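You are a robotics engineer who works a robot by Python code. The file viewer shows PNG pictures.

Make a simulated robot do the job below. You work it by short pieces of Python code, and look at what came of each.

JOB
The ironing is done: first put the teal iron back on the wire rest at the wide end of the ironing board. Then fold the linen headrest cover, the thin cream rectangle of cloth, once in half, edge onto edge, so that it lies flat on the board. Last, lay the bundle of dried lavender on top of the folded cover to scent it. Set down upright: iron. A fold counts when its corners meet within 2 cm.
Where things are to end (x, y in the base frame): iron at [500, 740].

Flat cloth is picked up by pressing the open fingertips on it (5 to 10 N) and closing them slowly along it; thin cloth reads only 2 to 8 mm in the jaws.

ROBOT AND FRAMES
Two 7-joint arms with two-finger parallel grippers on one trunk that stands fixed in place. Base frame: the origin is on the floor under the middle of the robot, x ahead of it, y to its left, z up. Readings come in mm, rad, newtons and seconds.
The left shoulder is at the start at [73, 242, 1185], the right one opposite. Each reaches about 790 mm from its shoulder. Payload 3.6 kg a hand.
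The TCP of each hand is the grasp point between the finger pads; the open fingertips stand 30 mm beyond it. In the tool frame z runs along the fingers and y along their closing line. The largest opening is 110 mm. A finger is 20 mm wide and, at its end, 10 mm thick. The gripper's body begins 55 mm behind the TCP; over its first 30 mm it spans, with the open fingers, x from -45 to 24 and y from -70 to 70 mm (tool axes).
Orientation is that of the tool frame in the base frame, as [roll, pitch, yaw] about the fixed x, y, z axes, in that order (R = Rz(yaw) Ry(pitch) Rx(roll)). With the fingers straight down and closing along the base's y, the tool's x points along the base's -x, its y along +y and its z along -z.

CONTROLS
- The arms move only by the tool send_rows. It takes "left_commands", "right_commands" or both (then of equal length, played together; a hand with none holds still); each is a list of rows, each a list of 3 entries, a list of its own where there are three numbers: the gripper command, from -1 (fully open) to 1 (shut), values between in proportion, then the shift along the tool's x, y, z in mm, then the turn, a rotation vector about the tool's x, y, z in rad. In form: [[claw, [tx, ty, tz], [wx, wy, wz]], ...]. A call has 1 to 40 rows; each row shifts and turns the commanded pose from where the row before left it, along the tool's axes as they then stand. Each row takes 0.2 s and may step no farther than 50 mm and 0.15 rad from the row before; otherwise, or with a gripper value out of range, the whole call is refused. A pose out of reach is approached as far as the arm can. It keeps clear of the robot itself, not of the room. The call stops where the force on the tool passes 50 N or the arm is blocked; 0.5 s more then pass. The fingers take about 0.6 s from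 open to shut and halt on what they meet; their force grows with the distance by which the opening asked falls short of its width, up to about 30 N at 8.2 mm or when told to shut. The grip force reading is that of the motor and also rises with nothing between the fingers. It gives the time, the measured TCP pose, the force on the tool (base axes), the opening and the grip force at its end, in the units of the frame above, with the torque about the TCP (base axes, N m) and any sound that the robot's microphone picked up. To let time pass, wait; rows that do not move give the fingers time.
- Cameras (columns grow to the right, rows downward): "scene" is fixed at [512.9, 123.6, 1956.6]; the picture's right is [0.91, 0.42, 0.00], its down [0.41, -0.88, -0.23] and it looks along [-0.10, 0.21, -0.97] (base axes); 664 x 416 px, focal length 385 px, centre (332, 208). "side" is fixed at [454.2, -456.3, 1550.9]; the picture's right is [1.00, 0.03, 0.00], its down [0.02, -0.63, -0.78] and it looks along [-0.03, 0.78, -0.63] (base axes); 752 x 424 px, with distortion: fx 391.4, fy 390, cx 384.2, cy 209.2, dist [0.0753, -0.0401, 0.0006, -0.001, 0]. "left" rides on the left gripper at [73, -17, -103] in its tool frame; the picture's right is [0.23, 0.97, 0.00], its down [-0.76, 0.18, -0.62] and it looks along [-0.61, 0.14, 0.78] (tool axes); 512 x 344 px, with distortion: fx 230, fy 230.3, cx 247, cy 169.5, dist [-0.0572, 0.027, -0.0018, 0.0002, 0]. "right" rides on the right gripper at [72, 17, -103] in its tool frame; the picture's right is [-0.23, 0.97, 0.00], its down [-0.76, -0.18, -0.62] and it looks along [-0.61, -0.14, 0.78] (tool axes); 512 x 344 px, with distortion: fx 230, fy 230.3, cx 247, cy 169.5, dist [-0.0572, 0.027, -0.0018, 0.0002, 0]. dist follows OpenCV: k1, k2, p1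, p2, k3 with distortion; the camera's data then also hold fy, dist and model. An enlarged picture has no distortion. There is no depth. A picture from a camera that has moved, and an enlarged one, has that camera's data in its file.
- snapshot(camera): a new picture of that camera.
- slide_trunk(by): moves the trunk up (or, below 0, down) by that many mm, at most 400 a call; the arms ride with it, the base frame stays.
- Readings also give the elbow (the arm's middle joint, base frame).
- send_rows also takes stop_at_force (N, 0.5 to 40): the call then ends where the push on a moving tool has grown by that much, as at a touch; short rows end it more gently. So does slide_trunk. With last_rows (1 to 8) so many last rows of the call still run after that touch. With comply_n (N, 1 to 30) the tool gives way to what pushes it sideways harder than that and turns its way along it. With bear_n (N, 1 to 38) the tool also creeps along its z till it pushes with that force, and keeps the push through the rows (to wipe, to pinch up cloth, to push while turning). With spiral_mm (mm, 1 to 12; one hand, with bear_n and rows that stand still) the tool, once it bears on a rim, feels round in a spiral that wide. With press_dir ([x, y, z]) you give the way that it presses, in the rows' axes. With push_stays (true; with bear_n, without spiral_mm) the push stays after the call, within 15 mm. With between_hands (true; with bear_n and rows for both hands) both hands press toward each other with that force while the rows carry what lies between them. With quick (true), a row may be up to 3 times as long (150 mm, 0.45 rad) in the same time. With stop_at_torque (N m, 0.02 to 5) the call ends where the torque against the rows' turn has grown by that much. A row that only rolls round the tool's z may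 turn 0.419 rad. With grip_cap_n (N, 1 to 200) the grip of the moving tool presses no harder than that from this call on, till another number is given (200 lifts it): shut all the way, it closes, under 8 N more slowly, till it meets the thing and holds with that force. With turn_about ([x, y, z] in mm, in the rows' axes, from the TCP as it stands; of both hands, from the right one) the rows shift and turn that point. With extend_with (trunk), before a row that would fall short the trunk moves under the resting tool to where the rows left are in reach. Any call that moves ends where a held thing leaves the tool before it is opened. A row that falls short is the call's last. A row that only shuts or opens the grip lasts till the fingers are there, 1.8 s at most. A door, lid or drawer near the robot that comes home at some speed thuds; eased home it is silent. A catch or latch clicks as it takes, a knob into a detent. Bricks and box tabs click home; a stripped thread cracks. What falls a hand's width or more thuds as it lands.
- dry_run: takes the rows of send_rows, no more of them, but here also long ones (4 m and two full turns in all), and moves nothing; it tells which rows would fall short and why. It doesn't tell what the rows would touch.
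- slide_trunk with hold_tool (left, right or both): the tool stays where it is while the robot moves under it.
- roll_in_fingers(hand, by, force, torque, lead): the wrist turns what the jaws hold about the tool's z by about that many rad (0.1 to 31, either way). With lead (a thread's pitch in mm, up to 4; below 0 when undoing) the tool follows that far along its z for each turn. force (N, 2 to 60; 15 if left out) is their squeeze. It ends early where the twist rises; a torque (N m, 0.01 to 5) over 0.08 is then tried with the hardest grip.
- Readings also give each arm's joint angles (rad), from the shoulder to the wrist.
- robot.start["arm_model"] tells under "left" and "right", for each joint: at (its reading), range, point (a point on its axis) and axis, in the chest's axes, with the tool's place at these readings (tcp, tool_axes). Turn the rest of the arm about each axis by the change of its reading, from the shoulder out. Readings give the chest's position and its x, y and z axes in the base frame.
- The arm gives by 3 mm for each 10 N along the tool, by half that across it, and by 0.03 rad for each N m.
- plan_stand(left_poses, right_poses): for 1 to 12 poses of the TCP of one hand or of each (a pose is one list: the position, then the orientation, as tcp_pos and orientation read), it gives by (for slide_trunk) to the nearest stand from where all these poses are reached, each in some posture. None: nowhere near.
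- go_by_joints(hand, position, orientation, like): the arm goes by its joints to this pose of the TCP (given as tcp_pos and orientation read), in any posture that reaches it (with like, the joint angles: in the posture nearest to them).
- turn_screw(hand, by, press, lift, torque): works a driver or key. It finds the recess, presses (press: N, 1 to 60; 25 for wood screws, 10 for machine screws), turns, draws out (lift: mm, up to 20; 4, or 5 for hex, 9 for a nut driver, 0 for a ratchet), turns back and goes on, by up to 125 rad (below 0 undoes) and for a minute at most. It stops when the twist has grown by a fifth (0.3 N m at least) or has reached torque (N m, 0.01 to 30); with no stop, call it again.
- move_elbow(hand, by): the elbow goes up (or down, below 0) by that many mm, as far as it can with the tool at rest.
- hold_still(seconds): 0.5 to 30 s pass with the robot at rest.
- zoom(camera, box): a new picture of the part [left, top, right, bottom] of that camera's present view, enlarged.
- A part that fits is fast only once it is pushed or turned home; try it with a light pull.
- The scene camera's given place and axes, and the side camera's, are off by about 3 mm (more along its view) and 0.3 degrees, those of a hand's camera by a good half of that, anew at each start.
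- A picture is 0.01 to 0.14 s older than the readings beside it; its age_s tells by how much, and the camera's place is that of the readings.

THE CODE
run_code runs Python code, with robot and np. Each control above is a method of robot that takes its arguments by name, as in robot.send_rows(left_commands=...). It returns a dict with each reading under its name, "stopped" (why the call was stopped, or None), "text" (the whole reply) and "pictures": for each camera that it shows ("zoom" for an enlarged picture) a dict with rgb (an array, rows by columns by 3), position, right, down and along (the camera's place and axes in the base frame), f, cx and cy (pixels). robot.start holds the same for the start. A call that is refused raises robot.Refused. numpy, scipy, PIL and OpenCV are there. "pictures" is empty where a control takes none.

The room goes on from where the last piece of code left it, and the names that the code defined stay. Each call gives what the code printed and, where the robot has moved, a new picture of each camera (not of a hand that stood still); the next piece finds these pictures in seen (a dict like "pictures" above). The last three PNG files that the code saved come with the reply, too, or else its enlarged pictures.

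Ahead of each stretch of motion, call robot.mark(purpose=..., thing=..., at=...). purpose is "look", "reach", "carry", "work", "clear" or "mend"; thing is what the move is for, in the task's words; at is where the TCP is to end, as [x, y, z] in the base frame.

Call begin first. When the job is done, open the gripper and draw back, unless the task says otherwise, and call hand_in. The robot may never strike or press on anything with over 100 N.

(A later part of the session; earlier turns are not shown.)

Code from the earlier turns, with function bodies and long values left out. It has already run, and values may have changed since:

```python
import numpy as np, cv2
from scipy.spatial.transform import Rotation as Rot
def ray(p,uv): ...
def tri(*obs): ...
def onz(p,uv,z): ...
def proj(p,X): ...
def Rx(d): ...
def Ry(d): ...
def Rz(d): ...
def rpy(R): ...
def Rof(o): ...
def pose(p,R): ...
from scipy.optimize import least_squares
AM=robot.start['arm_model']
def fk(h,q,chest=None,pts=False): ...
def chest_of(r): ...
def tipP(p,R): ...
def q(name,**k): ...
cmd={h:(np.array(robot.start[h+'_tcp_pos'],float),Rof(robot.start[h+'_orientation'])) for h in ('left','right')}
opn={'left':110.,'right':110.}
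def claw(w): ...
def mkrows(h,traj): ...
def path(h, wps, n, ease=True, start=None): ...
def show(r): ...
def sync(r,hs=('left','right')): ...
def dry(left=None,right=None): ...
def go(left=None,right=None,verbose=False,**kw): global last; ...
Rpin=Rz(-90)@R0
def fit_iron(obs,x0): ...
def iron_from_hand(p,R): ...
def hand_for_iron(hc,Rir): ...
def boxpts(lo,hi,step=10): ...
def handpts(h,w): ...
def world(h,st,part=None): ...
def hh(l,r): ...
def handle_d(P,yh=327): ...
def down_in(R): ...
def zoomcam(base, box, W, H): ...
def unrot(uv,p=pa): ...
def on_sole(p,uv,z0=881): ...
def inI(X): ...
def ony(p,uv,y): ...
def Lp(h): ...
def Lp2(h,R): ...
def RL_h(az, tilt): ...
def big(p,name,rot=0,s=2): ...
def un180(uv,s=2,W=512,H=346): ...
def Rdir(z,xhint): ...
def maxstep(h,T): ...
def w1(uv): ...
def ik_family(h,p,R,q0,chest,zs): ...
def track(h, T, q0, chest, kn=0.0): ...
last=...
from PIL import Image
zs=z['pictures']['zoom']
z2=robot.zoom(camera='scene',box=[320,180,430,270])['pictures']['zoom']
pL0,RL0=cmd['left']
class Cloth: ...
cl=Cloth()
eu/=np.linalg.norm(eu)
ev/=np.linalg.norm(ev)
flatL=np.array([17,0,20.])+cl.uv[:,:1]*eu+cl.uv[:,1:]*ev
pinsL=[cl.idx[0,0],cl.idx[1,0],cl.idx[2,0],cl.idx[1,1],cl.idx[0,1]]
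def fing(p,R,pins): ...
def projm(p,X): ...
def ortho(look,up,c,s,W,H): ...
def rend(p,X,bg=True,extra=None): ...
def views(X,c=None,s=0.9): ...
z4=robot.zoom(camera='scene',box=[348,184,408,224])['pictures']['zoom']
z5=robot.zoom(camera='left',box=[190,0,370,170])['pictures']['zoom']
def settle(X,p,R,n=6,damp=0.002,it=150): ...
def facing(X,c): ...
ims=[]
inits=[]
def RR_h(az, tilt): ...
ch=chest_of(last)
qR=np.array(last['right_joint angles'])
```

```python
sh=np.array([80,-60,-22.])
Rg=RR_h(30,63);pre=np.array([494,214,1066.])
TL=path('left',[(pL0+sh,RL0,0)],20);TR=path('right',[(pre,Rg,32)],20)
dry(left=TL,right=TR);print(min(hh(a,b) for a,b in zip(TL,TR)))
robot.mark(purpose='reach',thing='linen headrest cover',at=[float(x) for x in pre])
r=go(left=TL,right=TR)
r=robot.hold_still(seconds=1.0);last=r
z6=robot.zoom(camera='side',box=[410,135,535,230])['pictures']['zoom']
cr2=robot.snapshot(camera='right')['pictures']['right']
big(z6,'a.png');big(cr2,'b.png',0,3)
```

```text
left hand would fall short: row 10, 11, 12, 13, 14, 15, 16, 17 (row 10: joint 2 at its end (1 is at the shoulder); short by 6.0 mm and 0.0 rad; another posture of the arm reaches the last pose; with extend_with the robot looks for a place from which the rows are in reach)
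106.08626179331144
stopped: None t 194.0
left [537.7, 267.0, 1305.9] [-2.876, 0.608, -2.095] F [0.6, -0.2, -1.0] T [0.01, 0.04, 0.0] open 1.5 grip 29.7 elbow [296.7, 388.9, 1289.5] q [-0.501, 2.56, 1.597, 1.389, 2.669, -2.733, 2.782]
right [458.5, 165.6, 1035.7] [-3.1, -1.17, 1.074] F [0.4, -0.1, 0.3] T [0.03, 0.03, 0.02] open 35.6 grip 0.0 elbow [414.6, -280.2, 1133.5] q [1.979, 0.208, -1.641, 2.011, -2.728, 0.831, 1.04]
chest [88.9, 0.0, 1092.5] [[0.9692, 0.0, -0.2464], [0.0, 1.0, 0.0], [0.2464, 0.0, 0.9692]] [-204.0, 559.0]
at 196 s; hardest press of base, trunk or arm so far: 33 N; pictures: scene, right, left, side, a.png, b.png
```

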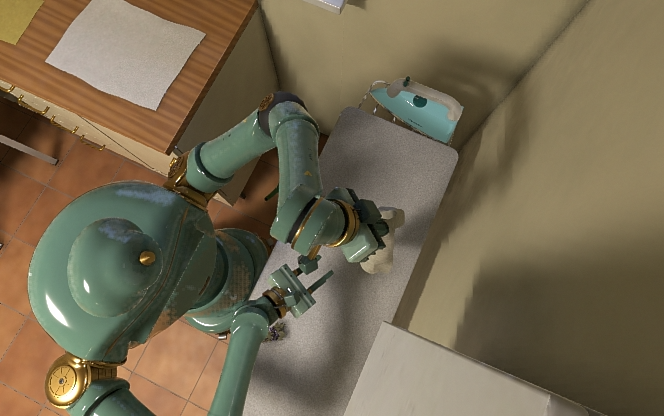

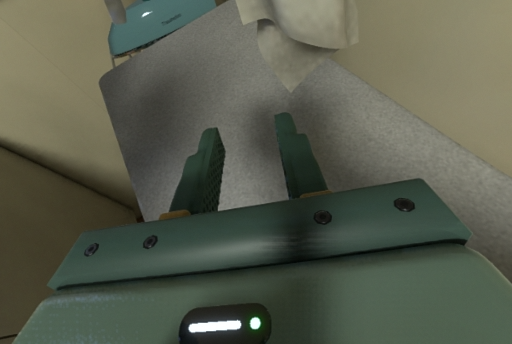

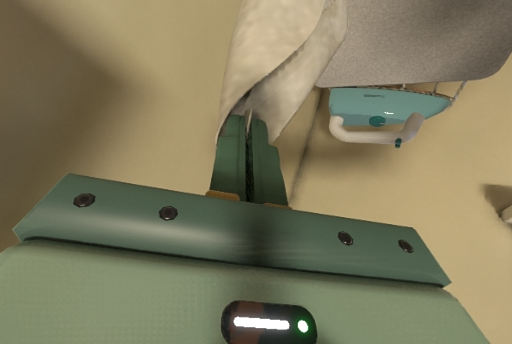

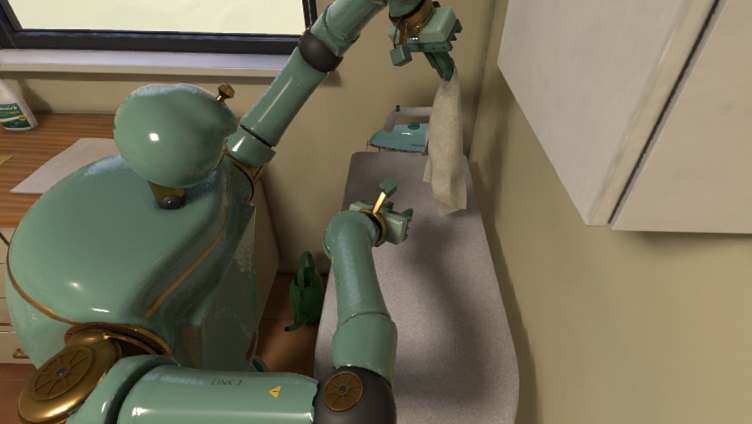

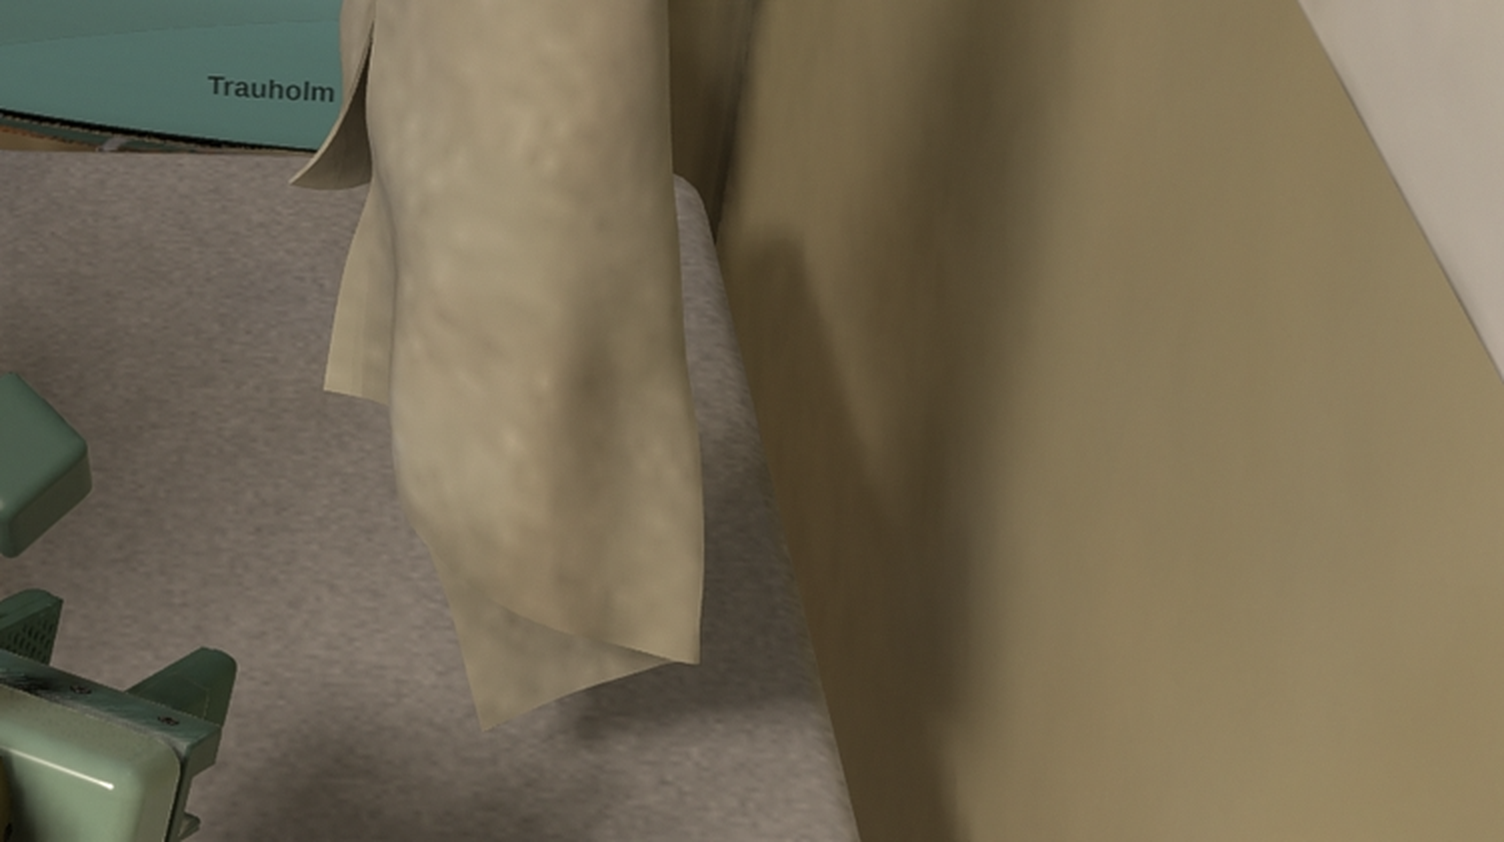

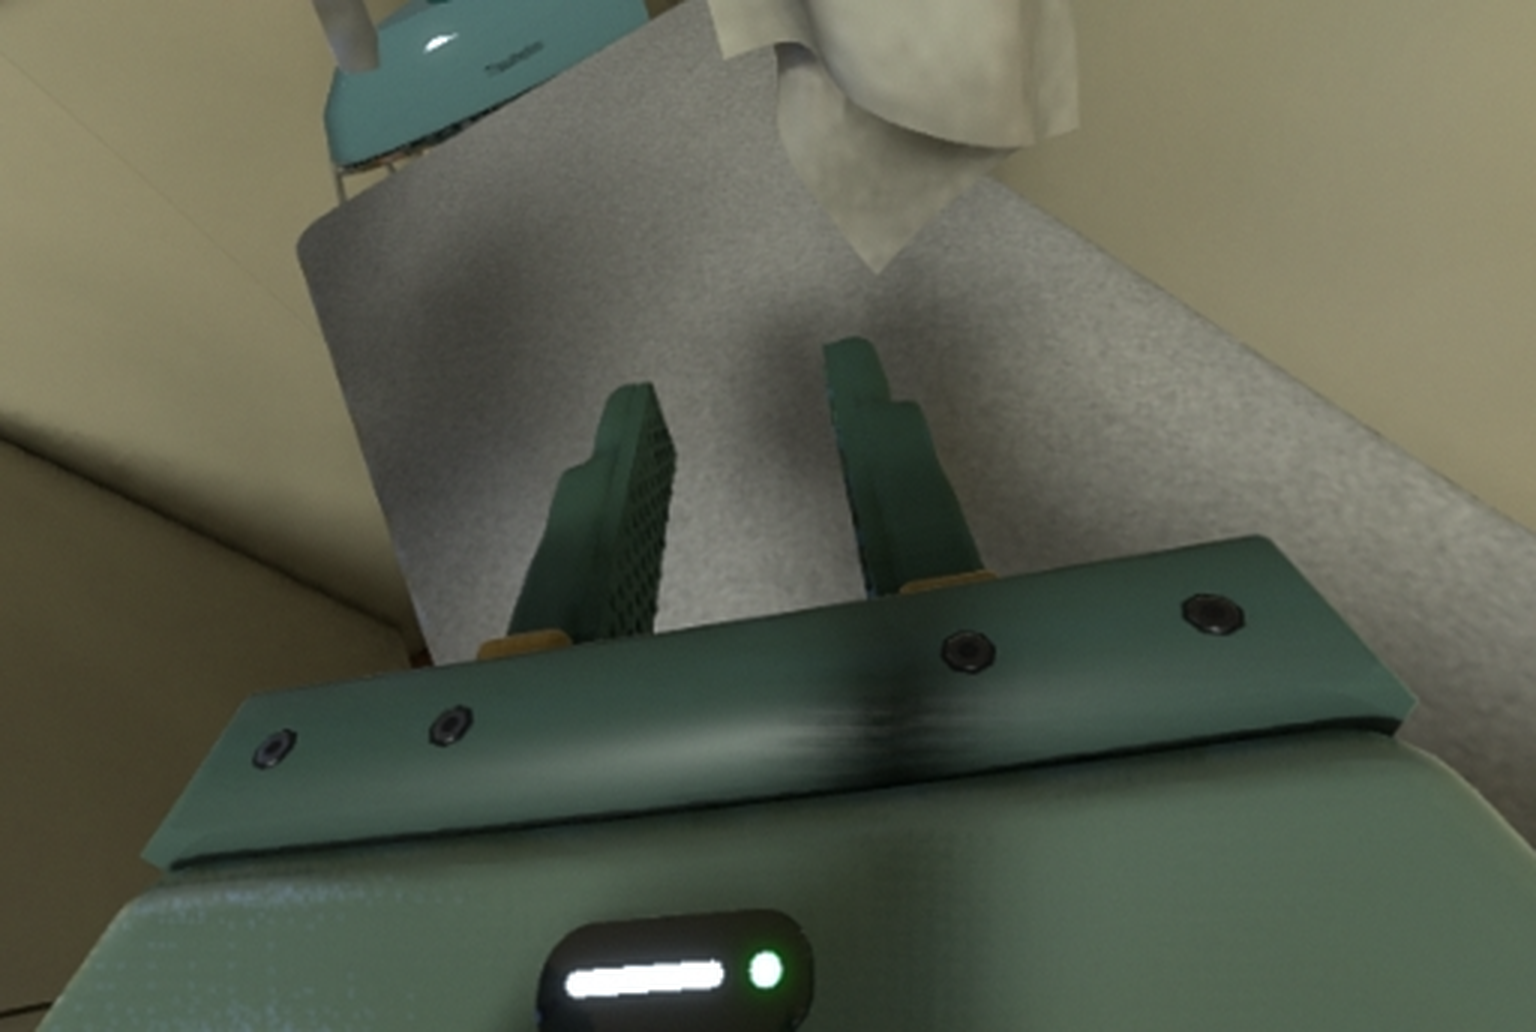

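```python
sync(last);opn['right']=35.6
A_,e=tri((z6,(325/2,390/2)),(cr2,(722/3,58/3)));print('A',A_,e)
print('B',tri((z6,(483/2,730/2)),(cr2,(877/3,273/3))))
print('fold',tri((z6,(698/2,662/2)),(cr2,(1078/3,128/3))))
for uvr in ((750,47),(780,41),(805,43),(820,60),(850,98),(900,128),(960,145)):
    o,d=ray(cr2,np.array(uvr)/3)
    print(uvr,[((o+d*t).round(0).tolist(),(proj(z6,o+d*t)*2).round(0).tolist()) for t in (200,220,240,260)])
z7=robot.zoom(camera='right',box=[220,0,380,105])['pictures']['zoom'];big(z7,'a.png',0,3)
z8=robot.zoom(camera='scene',box=[335,195,425,285])['pictures']['zoom'];big(z8,'b.png')
```

```text
A [ 519.4  279.1 1041.7] [2.2 2.2]
B (array([570.2, 287.8, 922.2]), array([1.6, 1.6]))
fold (array([615.4, 237.1, 988.8]), array([1.8, 1.8]))
(750, 47) [([520.0, 259.0, 1049.0], [335.0, 418.0]), ([528.0, 275.0, 1040.0], [360.0, 412.0]), ([535.0, 291.0, 1031.0], [383.0, 406.0]), ([543.0, 307.0, 1022.0], [406.0, 400.0])]
(780, 41) [([526.0, 256.0, 1049.0], [362.0, 428.0]), ([535.0, 271.0, 1040.0], [388.0, 423.0]), ([543.0, 287.0, 1030.0], [414.0, 418.0]), ([551.0, 303.0, 1021.0], [438.0, 413.0])]
(805, 43) [([531.0, 252.0, 1047.0], [381.0, 442.0]), ([540.0, 268.0, 1038.0], [409.0, 437.0]), ([549.0, 283.0, 1029.0], [436.0, 433.0]), ([557.0, 298.0, 1019.0], [462.0, 429.0])]
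(820, 60) [([533.0, 249.0, 1044.0], [387.0, 462.0]), ([542.0, 264.0, 1034.0], [416.0, 459.0]), ([551.0, 279.0, 1024.0], [443.0, 456.0]), ([559.0, 294.0, 1014.0], [469.0, 454.0])]
(850, 98) [([536.0, 242.0, 1035.0], [397.0, 506.0]), ([545.0, 256.0, 1025.0], [427.0, 506.0]), ([554.0, 270.0, 1014.0], [455.0, 507.0]), ([563.0, 285.0, 1004.0], [482.0, 507.0])]
(900, 128) [([543.0, 231.0, 1028.0], [426.0, 555.0]), ([552.0, 244.0, 1017.0], [458.0, 559.0]), ([562.0, 258.0, 1006.0], [488.0, 563.0]), ([572.0, 271.0, 994.0], [518.0, 568.0])]
(960, 145) [([552.0, 219.0, 1024.0], [466.0, 598.0]), ([563.0, 232.0, 1012.0], [501.0, 606.0]), ([574.0, 244.0, 1000.0], [535.0, 614.0]), ([584.0, 256.0, 989.0], [568.0, 621.0])]
at 197 s; hardest press of base, trunk or arm so far: 33 N; pictures: a.png, b.png
```

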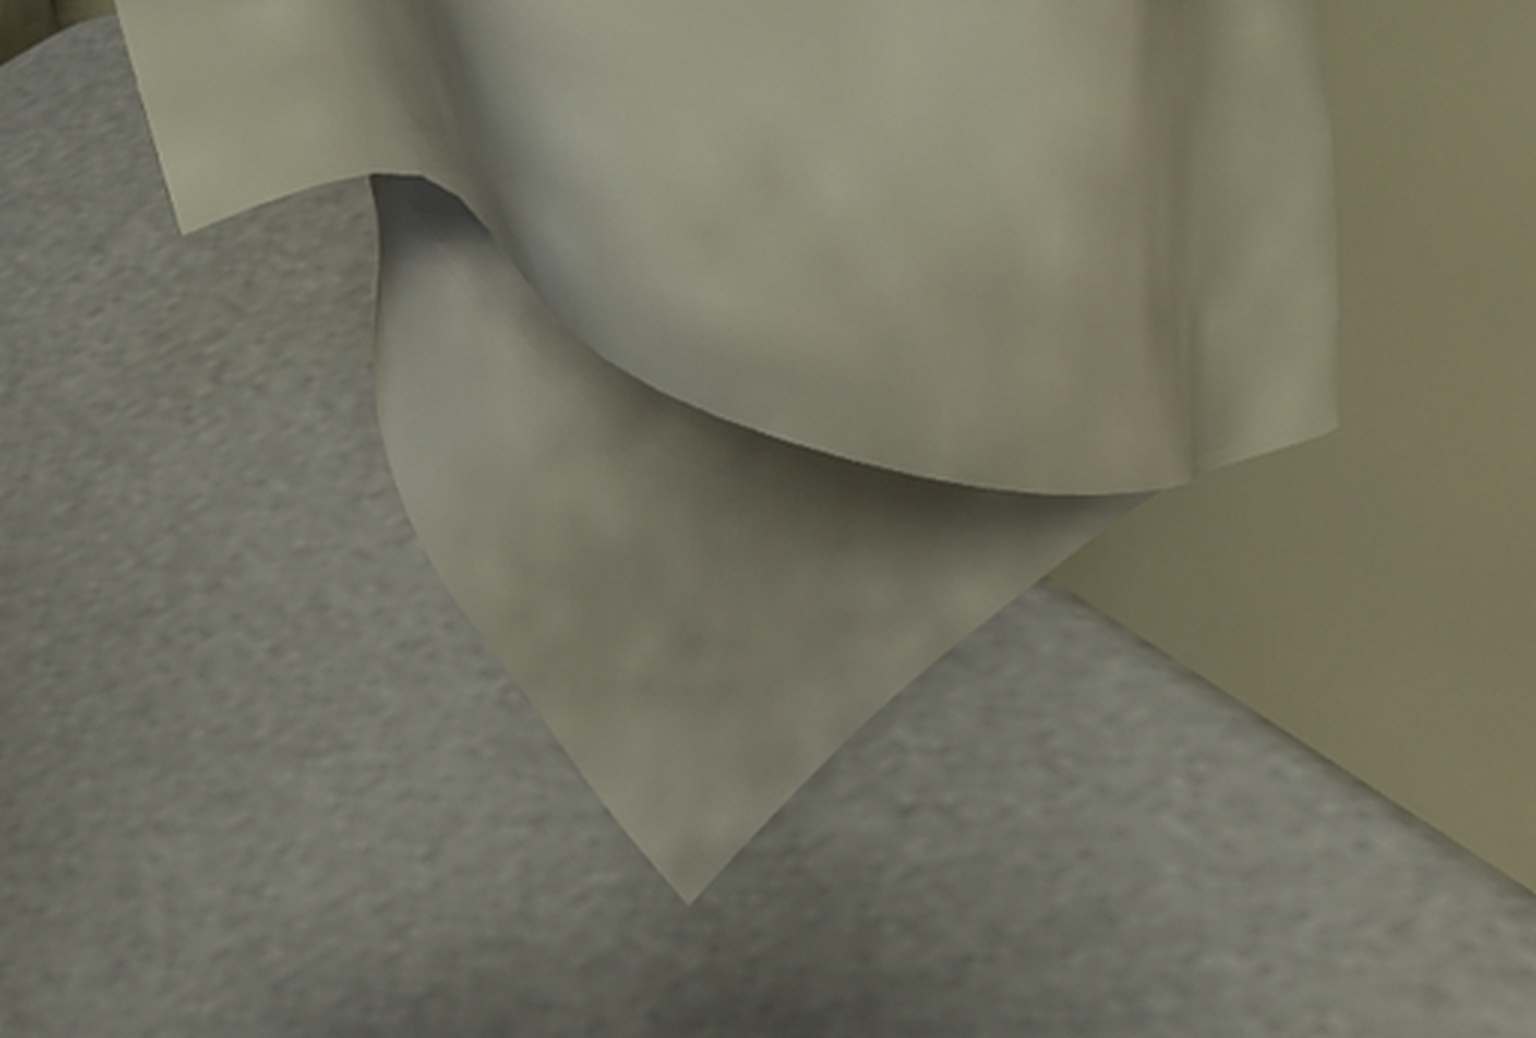

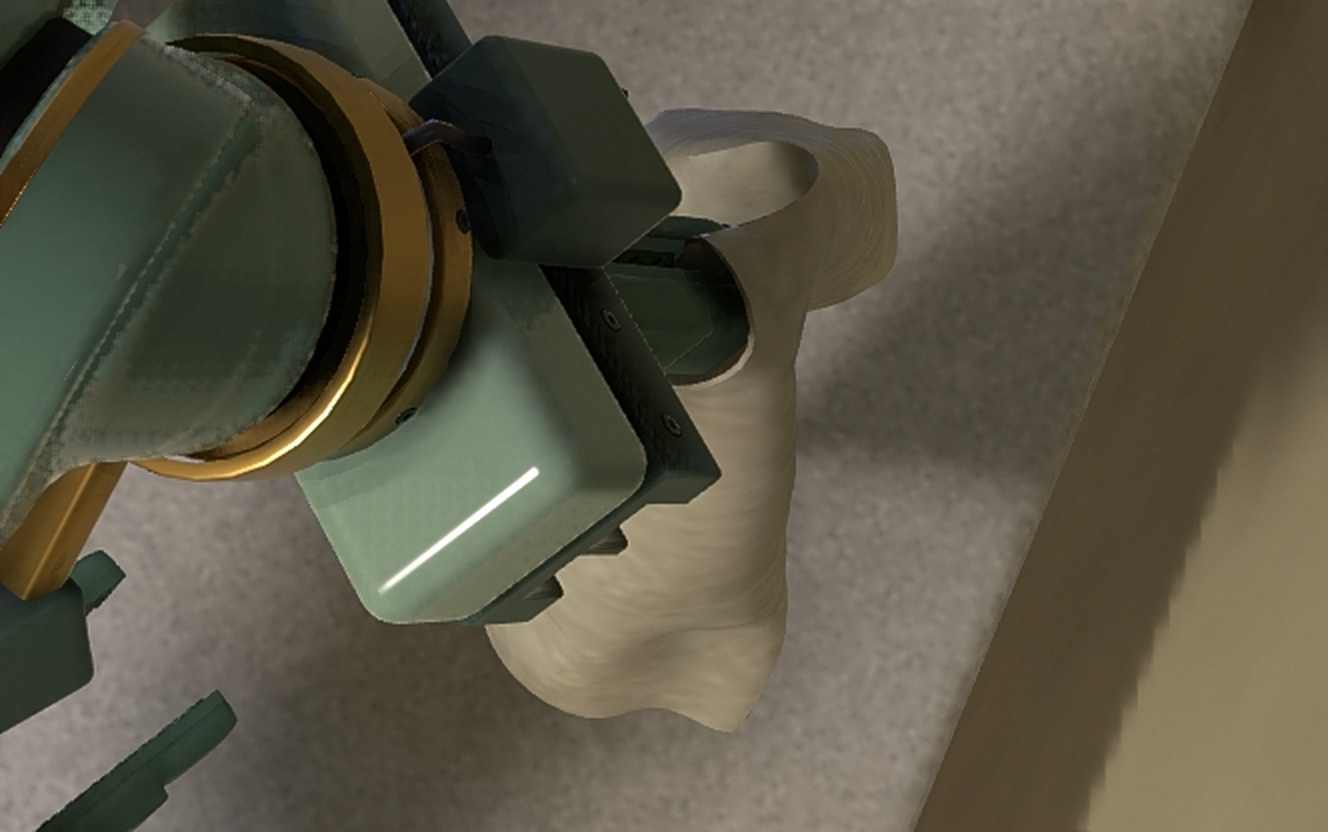

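```python
print(last['text'][:200])
ch=chest_of(last);qR=np.array(last['right_joint angles'])
def grasp_path(A,az,tl,depth=24,up=12,w=22,n=22):
    Rg=RR_h(az,tl);f=np.array([np.cos(np.radians(az)),np.sin(np.radians(az)),0])
    tip=A+f*depth+[0,0,up-4];pre=tip-f*42
    return Rg,tipP(pre,Rg),tipP(tip,Rg)
for d in ((0,0,0),(20,-30,-10),(40,-40,-12)):
  for az,tl in ((5,62),(10,62),(10,68),(15,62),(15,68),(20,68),(20,72),(25,68)):
    Rg,pre,gp=grasp_path(A_+d,az,tl)
    TR=path('right',[(pre,Rg,22)],14);TR+=path('right',[(gp,Rg,22)],6,start=TR[-1])
    k=robot.dry_run(right_commands=mkrows('right',TR))
    print(d,az,tl,gp.round(0),k['text'][:200].replace('\n',' '))
```

```text
time_s: 195.2
left_tcp_pos: [537.6, 267.0, 1305.9]
left_orientation: [-2.877, 0.608, -2.095]
left_ft_force: [0.7, -0.1, 0.3]
left_mean force: [-0.14, -0.2, -0.07]
left_ft_torque: [-0.04, -0.02, -0.01]
(0, 0, 0) 5 62 [ 517.  279. 1064.] right hand would fall short: row 10, 11, 12, 13, 14, 18, 20 (row 10: joint 2, 5 at its end (1 is at the shoulder); short by 3.0 mm and 0.035 rad; no clear posture reaches the last pose from here; it d
(0, 0, 0) 10 62 [ 517.  279. 1064.] right hand would fall short: row 11, 12, 13, 14, 17, 19 (row 11: joint 2, 5 at its end (1 is at the shoulder); short by 6.0 mm and 0.035 rad; no clear posture reaches the last pose from here; it does 
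(0, 0, 0) 10 68 [ 516.  278. 1061.] right hand would fall short: row 11, 12, 13, 14, 19 (row 11: joint 2, 5 at its end (1 is at the shoulder); short by 8.0 mm and 0.052 rad; no clear posture reaches the last pose from here; it does with
(0, 0, 0) 15 62 [ 517.  278. 1064.] right hand would fall short: row 12, 13, 14, 17, 19 (row 12: joint 2, 5 at its end (1 is at the shoulder); short by 5.0 mm and 0.035 rad; no clear posture reaches the last pose from here; it does with
(0, 0, 0) 15 68 [ 516.  278. 1061.] right hand would fall short: row 12, 13, 14, 18 (row 12: joint 2, 5 at its end (1 is at the shoulder); short by 7.0 mm and 0.052 rad; no clear posture reaches the last pose from here; it does with the
(0, 0, 0) 20 68 [ 516.  278. 1061.] right hand would fall short: row 13, 14, 18 (row 13: joint 2, 5 at its end (1 is at the shoulder); short by 4.0 mm and 0.035 rad; no clear posture reaches the last pose from here; it does with the too
(0, 0, 0) 20 72 [ 515.  278. 1059.] right hand would fall short: row 4, 5, 6, 7 (row 4: joint 5 at its end (1 is at the shoulder); short by 3.0 mm and 0.017 rad; no clear posture reaches the last pose from here; it does with the tool tu
(0, 0, 0) 25 68 [ 516.  278. 1061.] right hand would fall short: row 19 (row 19: joint 2, 5 at its end (1 is at the shoulder); short by 9.0 mm and 0.017 rad; no clear posture reaches the last pose from here; it does with the tool turned
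(20, -30, -10) 5 62 [ 537.  249. 1054.] right hand would fall short: row 12, 13, 14, 19 (row 12: joint 2, 5 at its end (1 is at the shoulder); short by 7.0 mm and 0.07 rad; no clear posture reaches the last pose from here; it does with the 
(20, -30, -10) 10 62 [ 537.  249. 1054.] right hand would fall short: row 13, 14, 19 (row 13: joint 2, 5 at its end (1 is at the shoulder); short by 5.0 mm and 0.035 rad; no clear posture reaches the last pose from here; it does with the too
(20, -30, -10) 10 68 [ 536.  248. 1051.] right hand would fall short: row 13, 14, 20 (row 13: joint 2, 5 at its end (1 is at the shoulder); short by 4.0 mm and 0.035 rad; no clear posture reaches the last pose from here; it does with the too
(20, -30, -10) 15 62 [ 537.  248. 1054.] right hand would fall short: row 18, 20 (row 18: joint 2, 5 at its end (1 is at the shoulder); short by 11.0 mm and 0.017 rad; no clear posture reaches the last pose from here; it does with the tool t
(20, -30, -10) 15 68 [ 536.  248. 1051.] right hand would fall short: row 19 (row 19: joint 2, 5 at its end (1 is at the shoulder); short by 8.0 mm and 0.0 rad; no clear posture reaches the last pose from here; it does with the tool turned b
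(20, -30, -10) 20 68 [ 536.  248. 1051.] every row is in reach
(20, -30, -10) 20 72 [ 535.  248. 1049.] right hand would fall short: row 4, 6 (row 4: joint 5 at its end (1 is at the shoulder); short by 3.0 mm and 0.035 rad; another posture of the arm reaches the last pose; with extend_with the robot loo
(20, -30, -10) 25 68 [ 536.  248. 1051.] every row is in reach
(40, -40, -12) 5 62 [ 557.  239. 1052.] right hand would fall short: row 13, 14, 19 (row 13: joint 2, 5 at its end (1 is at the shoulder); short by 5.0 mm and 0.052 rad; no clear posture reaches the last pose from here; it does with the too
(40, -40, -12) 10 62 [ 557.  239. 1052.] right hand would fall short: row 14, 18 (row 14: joint 2, 5 at its end (1 is at the shoulder); short by 3.0 mm and 0.035 rad; no clear posture reaches the last pose from here; it does with the tool tu
(40, -40, -12) 10 68 [ 556.  238. 1049.] right hand would fall short: row 14, 20 (row 14: joint 2, 5 at its end (1 is at the shoulder); short by 3.0 mm and 0.035 rad; no clear posture reaches the last pose from here; it does with the tool tu
(40, -40, -12) 15 62 [ 557.  238. 1052.] every row is in reach
(40, -40, -12) 15 68 [ 556.  238. 1049.] every row is in reach
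(40, -40, -12) 20 68 [ 556.  238. 1049.] every row is in reach
(40, -40, -12) 20 72 [ 555.  238. 1047.] right hand would fall short: row 5, 6, 7, 8, 9, 10 (row 5: joint 5 at its end (1 is at the shoulder); short by 6.0 mm and 0.052 rad; another posture of the arm reaches the last pose; with extend_with 
(40, -40, -12) 25 68 [ 556.  238. 1049.] every row is in reach
at 197 s; hardest press of base, trunk or arm so far: 33 N; pictures: scene, side
```

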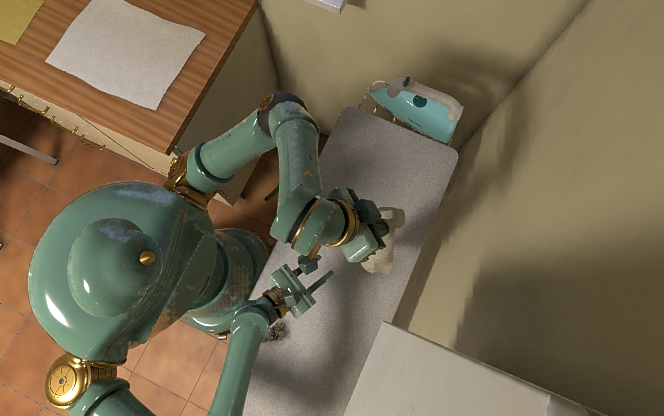

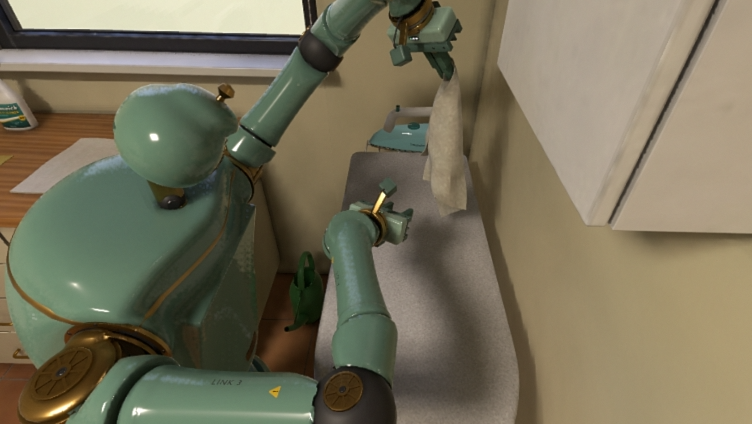

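```python
def cabd(h,st):
    P=world(h,st);d=np.c_[np.maximum(597-P[:,0],0),np.maximum(P[:,1]-128,0),np.maximum(1350-P[:,2],0)]
    return np.linalg.norm(d,axis=1).min()
pL1,RL1=cmd['left']
for d in ((40,-40,-12),(30,-55,-18),(20,-65,-20),(35,-60,-22),(10,-70,-20),(20,-80,-25)):
    d=np.array(d,float);TL=path('left',[(pL1+d,RL1,0)],14)
    k=robot.dry_run(left_commands=mkrows('left',TL));print(d,round(cabd('left',TL[-1])),k['text'][:160].replace('\n',' '))
    for az,tl in ((8,66),(12,68),(15,68)):
        Rg,pre,gp=grasp_path(A_+d,az,tl)
        TR=path('right',[(pre,Rg,22)],14);TR+=path('right',[(gp,Rg,22)],6,start=TR[-1])
        k=robot.dry_run(right_commands=mkrows('right',TR));print('    ',az,tl,k['text'][:120].replace('\n',' '))
```

```text
[ 40. -40. -12.] 19 left hand would fall short: row 3, 4, 5, 6, 7, 8, 9, 10, 12 (row 3: joint 2 at its end (1 is at the shoulder); short by 5.0 mm and 0.017 rad; another posture of
     8 66 right hand would fall short: row 13, 14, 20 (row 13: joint 2, 5 at its end (1 is at the shoulder); short by 4.0 mm and 0
     12 68 right hand would fall short: row 20 (row 20: joint 2, 5 at its end (1 is at the shoulder); short by 6.0 mm and 0.0 rad; 
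     15 68 every row is in reach
[ 30. -55. -18.] 17 left hand would fall short: row 2, 5, 6, 7, 8, 9, 10, 11 (row 2: joint 2 at its end (1 is at the shoulder); short by 4.0 mm and 0.0 rad; another posture of the 
     8 66 every row is in reach
     12 68 right hand would fall short: row 5 (row 5: joint 5 at its end (1 is at the shoulder); short by 6.0 mm and 0.07 rad; anot
     15 68 right hand would fall short: row 5 (row 5: joint 5 at its end (1 is at the shoulder); short by 5.0 mm and 0.052 rad; ano
[ 20. -65. -20.] 20 left hand would fall short: row 2, 4, 5, 6, 7, 8, 9, 10, 11, 12 (row 2: joint 2 at its end (1 is at the shoulder); short by 4.0 mm and 0.0 rad; another posture 
     8 66 every row is in reach
     12 68 right hand would fall short: row 5 (row 5: joint 5 at its end (1 is at the shoulder); short by 4.0 mm and 0.052 rad; ano
     15 68 right hand would fall short: row 5 (row 5: joint 5 at its end (1 is at the shoulder); short by 5.0 mm and 0.07 rad; anot
[ 35. -60. -22.] 12 left hand would fall short: row 2, 4, 5, 6, 7, 8, 9, 10, 11, 12 (row 2: joint 2 at its end (1 is at the shoulder); short by 4.0 mm and 0.0 rad; another posture 
     8 66 every row is in reach
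     12 68 right hand would fall short: row 5 (row 5: joint 5 at its end (1 is at the shoulder); short by 6.0 mm and 0.07 rad; anot
     15 68 right hand would fall short: row 5 (row 5: joint 5 at its end (1 is at the shoulder); short by 5.0 mm and 0.07 rad; anot
[ 10. -70. -20.] 24 left hand would fall short: row 2, 4, 5, 6, 7, 8, 9, 10, 11, 12 (row 2: joint 2 at its end (1 is at the shoulder); short by 4.0 mm and 0.0 rad; another posture 
     8 66 every row is in reach
     12 68 right hand would fall short: row 5, 6 (row 5: joint 5 at its end (1 is at the shoulder); short by 3.0 mm and 0.07 rad; a
     15 68 right hand would fall short: row 5 (row 5: joint 5 at its end (1 is at the shoulder); short by 3.0 mm and 0.052 rad; ano
[ 20. -80. -25.] 11 left hand would fall short: row 2, 4, 5, 6, 7, 8, 9, 10, 11, 12, 13 (row 2: joint 2 at its end (1 is at the shoulder); short by 6.0 mm and 0.017 rad; another po
     8 66 every row is in reach
     12 68 right hand would fall short: row 5, 6 (row 5: joint 5 at its end (1 is at the shoulder); short by 3.0 mm and 0.07 rad; a
     15 68 right hand would fall short: row 5, 6 (row 5: joint 5 at its end (1 is at the shoulder); short by 3.0 mm and 0.052 rad;
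at 197 s; hardest press of base, trunk or arm so far: 33 N; pictures: scene, side
```

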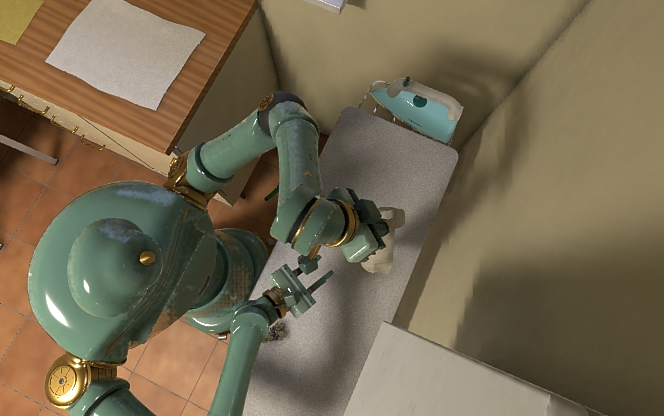

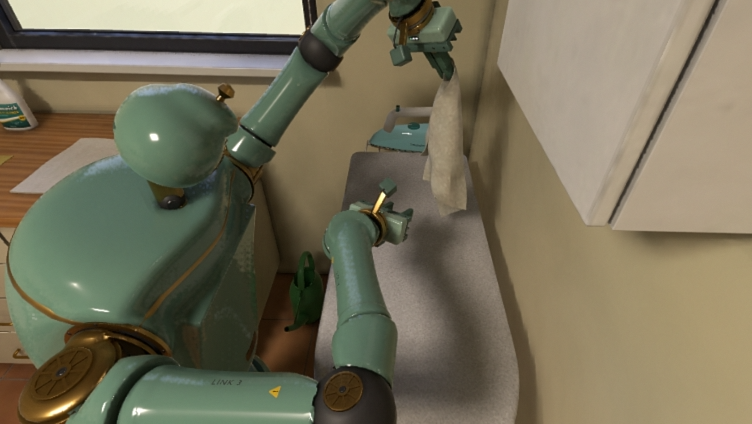

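```python
c0=chest_of(robot.start);c1=chest_of(last);print(c0,c1)
def chest_at(s):  # s = trunk offset from the start, linear between 0 and -100
    a=-s/100.;rv=Rot.from_matrix(c0[1]).as_rotvec()*(1-a)+Rot.from_matrix(c1[1]).as_rotvec()*a
    return c0[0]*(1-a)+c1[0]*a,Rot.from_rotvec(rv).as_matrix()
def best_ik(h,p,R,q0,chest):
    rng=np.array(AM[h]['range']);mid=rng.mean(1);half=(rng[:,1]-rng[:,0])/2
    def res(q):
        pp,RR=fk(h,q,chest);return np.r_[pp-p,200*Rot.from_matrix(RR.T@R).as_rotvec(),3*((q-mid)/half)**6]
    q=least_squares(res,np.clip(q0,rng[:,0]+1e-3,rng[:,1]-1e-3),bounds=(rng[:,0],rng[:,1])).x
    return q,np.abs(res(q)[:6]).max(),np.minimum(q-rng[:,0],rng[:,1]-q).min()
qL=np.array(last['left_joint angles'])
np.set_printoptions(precision=2,suppress=True)
for s in (-100,-50,0,50):
    for d in ((0,-40,-15),(15,-60,-20),(-10,-80,-20)):
        d=np.array(d,float);Rg,pre,gp=grasp_path(A_+d,8,68)
        a=best_ik('left',pL1+d,RL1,qL,chest_at(s));b=best_ik('right',gp,Rg,qR,chest_at(s));c=best_ik('right',pre,Rg,qR,chest_at(s))
        print(s,d,'L',a[0],round(a[1],1),round(a[2],2),'R',b[0],round(b[1],1),round(b[2],2),round(c[1],1),round(c[2],2))
```

```text
(array([  54.8,   -0.6, 1187.7]), array([[ 1. , -0. ,  0.1],
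       [ 0. ,  1. ,  0. ],
       [-0.1, -0. ,  1. ]])) (array([  89. ,    0.1, 1092.5]), array([[ 1. ,  0. ,  0.2],
       [ 0. ,  1. ,  0. ],
       [-0.2, -0. ,  1. ]]))
-100 [  0. -40. -15.] L [-0.5   2.57  1.56  1.5   2.57 -2.55  2.75] 9.1 0.0 R [ 2.2  -0.4  -1.75  1.42 -2.86  1.71  1.3 ] 13.4 0.0 14.3 0.0
-100 [ 15. -60. -20.] L [-0.52  2.57  1.57  1.53  2.47 -2.43  2.69] 18.8 0.0 R [ 2.21 -0.4  -1.8   1.4  -2.86  1.71  1.31] 3.9 0.0 4.7 0.0
-100 [-10. -80. -20.] L [-0.48  2.57  1.57  1.61  2.55 -2.45  2.79] 21.0 0.0 R [ 2.35 -0.4  -1.87  1.54 -2.75  1.72  1.46] 0.2 0.0 0.3 0.0
-50 [  0. -40. -15.] L [-0.63  2.57  1.54  1.55  2.47 -2.47  2.76] 2.0 0.0 R [ 2.08 -0.4  -1.85  1.39 -2.86  1.6   1.39] 16.6 0.0 17.2 0.0
-50 [ 15. -60. -20.] L [-0.68  2.57  1.57  1.58  2.38 -2.39  2.72] 12.2 0.0 R [ 2.08 -0.4  -1.9   1.38 -2.86  1.6   1.42] 8.0 0.0 8.7 0.0
-50 [-10. -80. -20.] L [-0.64  2.57  1.57  1.66  2.45 -2.41  2.82] 14.4 0.0 R [ 2.15 -0.4  -1.93  1.51 -2.86  1.7   1.49] 2.4 0.0 4.7 0.0
0 [  0. -40. -15.] L [-0.66  2.56  1.35  1.62  2.31 -2.18  2.63] 0.1 0.01 R [ 1.94 -0.4  -1.94  1.34 -2.86  1.48  1.46] 19.9 0.0 20.0 0.0
0 [ 15. -60. -20.] L [-0.83  2.57  1.56  1.61  2.26 -2.33  2.73] 7.5 0.0 R [ 1.95 -0.4  -1.99  1.33 -2.86  1.48  1.5 ] 12.1 0.0 14.5 0.0
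0 [-10. -80. -20.] L [-0.8   2.57  1.56  1.71  2.34 -2.36  2.84] 9.8 0.0 R [ 2.02 -0.4  -2.03  1.46 -2.86  1.58  1.58] 9.0 0.0 12.5 0.0
50 [  0. -40. -15.] L [-0.79  2.54  1.31  1.68  2.18 -2.07  2.62] 0.1 0.02 R [ 1.79 -0.4  -2.01  1.26 -2.86  1.36  1.51] 24.0 0.0 28.1 0.0
50 [ 15. -60. -20.] L [-0.99  2.57  1.56  1.64  2.14 -2.26  2.72] 4.6 0.0 R [ 1.8  -0.4  -2.06  1.24 -2.86  1.36  1.55] 19.2 0.0 23.0 0.0
50 [-10. -80. -20.] L [-0.97  2.57  1.56  1.74  2.21 -2.3   2.84] 6.9 0.0 R [ 1.87 -0.4  -2.1   1.38 -2.86  1.45  1.63] 17.5 0.0 21.9 0.0
at 197 s; hardest press of base, trunk or arm so far: 33 N; pictures: none, as the robot has not moved
```

```python
import itertools
out=[]
for d in ((15,-58,-20),):
  d=np.array(d,float)
  for rv in ((-8,0,0),(-12,0,0),(-16,0,0),(0,-8,0),(0,-12,0),(0,0,-10),(-8,-8,0),(-10,0,-6),(-12,-4,0),(-12,0,6),(-16,0,8)):
    Rn=Rot.from_rotvec(np.radians(rv)).as_matrix()@RL1
    tipn=pL1+20*RL1[:,2]+d
    TL=path('left',[(tipn-20*Rn[:,2],Rn,0)],14)
    k=robot.dry_run(left_commands=mkrows('left',TL))
    print(d,rv,Rn[:,2],'long',Rn@eu,round(cabd('left',TL[-1])),k['text'][:130].replace('\n',' '))
print(RL1@eu,RL1[:,1])
```

```text
[ 15. -58. -20.] (-8, 0, 0) [ 0.5   0.23 -0.83] long [0.16 0.61 0.77] 31 left hand would fall short: row 4, 5, 6, 8, 10, 13 (row 4: joint 2 at its end (1 is at the shoulder); short by 5.0 mm and 0.017 ra
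[ 15. -58. -20.] (-12, 0, 0) [ 0.5   0.17 -0.85] long [0.16 0.67 0.73] 33 left hand would fall short: row 3, 5, 7, 9, 11, 14 (row 3: joint 2 at its end (1 is at the shoulder); short by 5.0 mm and 0.017 ra
[ 15. -58. -20.] (-16, 0, 0) [ 0.5   0.11 -0.86] long [0.16 0.72 0.68] 36 left hand would fall short: row 4, 6, 9, 12 (row 4: joint 2 at its end (1 is at the shoulder); short by 6.0 mm and 0.017 rad; anot
[ 15. -58. -20.] (0, -8, 0) [ 0.61  0.35 -0.71] long [0.04 0.5  0.86] 35 left hand would fall short: row 4, 6, 8, 10, 12 (row 4: joint 2 at its end (1 is at the shoulder); short by 7.0 mm and 0.0 rad; an
[ 15. -58. -20.] (0, -12, 0) [ 0.66  0.35 -0.67] long [-0.02  0.5   0.87] 40 left hand would fall short: row 5, 8, 10, 14 (row 5: joint 2 at its end (1 is at the shoulder); short by 6.0 mm and 0.0 rad; anoth
[ 15. -58. -20.] (0, 0, -10) [ 0.55  0.25 -0.79] long [0.25 0.46 0.85] 35 left hand would fall short: row 4, 6, 8, 10, 12 (row 4: joint 2 at its end (1 is at the shoulder); short by 7.0 mm and 0.017 rad; 
[ 15. -58. -20.] (-8, -8, 0) [ 0.61  0.24 -0.76] long [0.05 0.61 0.79] 40 left hand would fall short: row 6, 11 (row 6: joint 2 at its end (1 is at the shoulder); short by 7.0 mm and 0.017 rad; another po
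[ 15. -58. -20.] (-10, 0, -6) [ 0.53  0.15 -0.84] long [0.22 0.62 0.75] 39 left hand would fall short: row 4, 6, 9, 11 (row 4: joint 2 at its end (1 is at the shoulder); short by 5.0 mm and 0.017 rad; anot
[ 15. -58. -20.] (-12, -4, 0) [ 0.56  0.18 -0.81] long [0.11 0.67 0.74] 37 left hand would fall short: row 4, 7, 11 (row 4: joint 2 at its end (1 is at the shoulder); short by 4.0 mm and 0.0 rad; another p
[ 15. -58. -20.] (-12, 0, 6) [ 0.47  0.22 -0.85] long [0.1  0.68 0.73] 27 left hand would fall short: row 2, 4, 5, 6, 7, 8, 9, 10, 11, 13 (row 2: joint 2 at its end (1 is at the shoulder); short by 3.0 mm
[ 15. -58. -20.] (-16, 0, 8) [ 0.47  0.18 -0.87] long [0.08 0.73 0.68] 30 left hand would fall short: row 4, 5, 6, 7, 8, 10, 12 (row 4: joint 2 at its end (1 is at the shoulder); short by 5.0 mm and 0.017
[0.16 0.5  0.85] [-0.76  0.61 -0.21]
at 197 s; hardest press of base, trunk or arm so far: 33 N; pictures: scene, side
```

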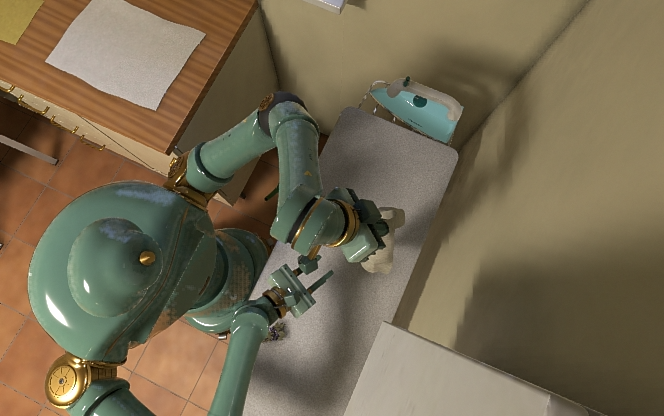

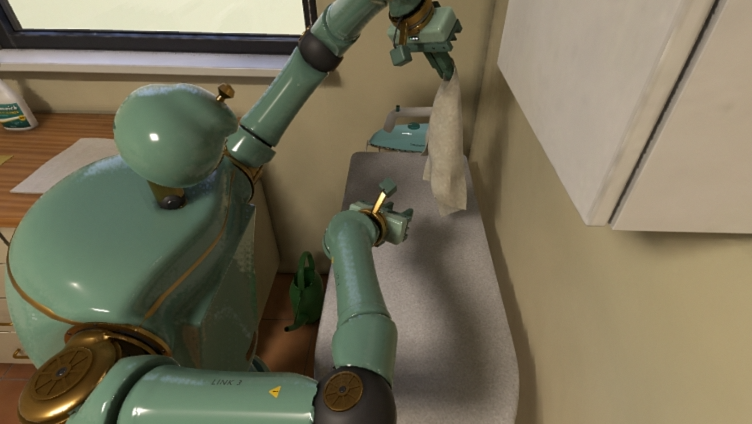

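```python
d=np.array([18,-55,-18.]);Rn=Rot.from_rotvec(np.radians((-6,-6,0))).as_matrix()@RL1
tipn=pL1+20*RL1[:,2]+d
TL=path('left',[(tipn-20*Rn[:,2],Rn,0)],12)
dry(left=TL)
Rg,pre,gp=grasp_path(A_+d,10,66)
pre=pre+np.array([-6,-2,8])
robot.mark(purpose='reach',thing='linen headrest cover',at=[float(x) for x in pre])
r=go(left=TL);print(r['text'][-400:]);sync(r,('left',))
TR=path('right',[(pre,Rg,24)],14)
k=dry(right=TR)
if 'every row' in k['text']:
    r=go(right=TR)
z6=robot.zoom(camera='side',box=[410,150,535,245])['pictures']['zoom']
cr2=robot.snapshot(camera='right')['pictures']['right']
big(z6,'a.png');big(cr2,'b.png',0,3)
```

```text
left hand would fall short: row 4, 6, 8, 10 (row 4: joint 2 at its end (1 is at the shoulder); short by 8.0 mm and 0.0 rad; another posture of the arm reaches the last pose; with extend_with the robot looks for a place from which the rows are in reach)
stopped: None t 197.8
left [539.0, 261.1, 1302.7] [-2.851, 0.606, -2.082] F [0.8, 0.6, -0.2] T [-0.02, 0.03, -0.04] open 1.5 grip 30.3 elbow [290.2, 390.8, 1297.8] q [-0.463, 2.564, 1.536, 1.398, 2.59, -2.592, 2.686]
right [458.4, 165.5, 1035.9] [-3.1, -1.171, 1.078] F [0.4, -0.4, 0.2] T [0.01, 0.0, 0.0] open 35.6 grip 0.1 elbow [416.3, -279.4, 1133.8] q [1.983, 0.208, -1.639, 2.012, -2.724, 0.833, 1.04]
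chest [90.5, -0.0, 1090.9] [[0.9688, 0.0, -0.2477], [0.0, 1.0, 0.0], [0.2477, 0.0, 0.9688]] [-204.0, 559.0]
0.1
right_joint angles: [1.983, 0.208, -1.639, 2.012, -2.724, 0.833, 1.04]
right_elbow: [416.3, -279.4, 1133.8]
left joints allow a turn about the tool's z of: [5.934, -0.349]
trunk travel left (down, up): [-204.0, 559.0]
chest position: [90.5, -0.0, 1090.9]
chest axes: [[0.9688, 0.0, -0.2477], [0.0, 1.0, 0.0], [0.2477, 0.0, 0.9688]]
hardest press of base, trunk or arm so far: 33 N
stops so far: 1
every row is in reach
stopped: None t 201.4
left [539.5, 261.3, 1302.2] [-2.851, 0.606, -2.082] F [0.8, -0.1, -0.9] T [0.01, 0.01, -0.01] open 1.5 grip 30.4 elbow [290.8, 391.0, 1299.1] q [-0.476, 2.559, 1.539, 1.408, 2.58, -2.587, 2.688]
right [485.3, 215.4, 1050.2] [3.134, -1.145, 0.185] F [0.2, 0.6, -0.5] T [-0.01, -0.03, -0.04] open 24.8 grip 0.1 elbow [357.8, -92.4, 1203.2] q [2.283, -0.412, -1.754, 1.515, -2.813, 1.806, 1.321]
chest [88.2, 0.6, 1094.8] [[0.9697, 0.0, -0.2443], [-0.0001, 1.0, -0.0002], [0.2443, 0.0002, 0.9697]] [-204.0, 559.0]
at 202 s; hardest press of base, trunk or arm so far: 33 N; pictures: scene, right, left, side, a.png, b.png
```

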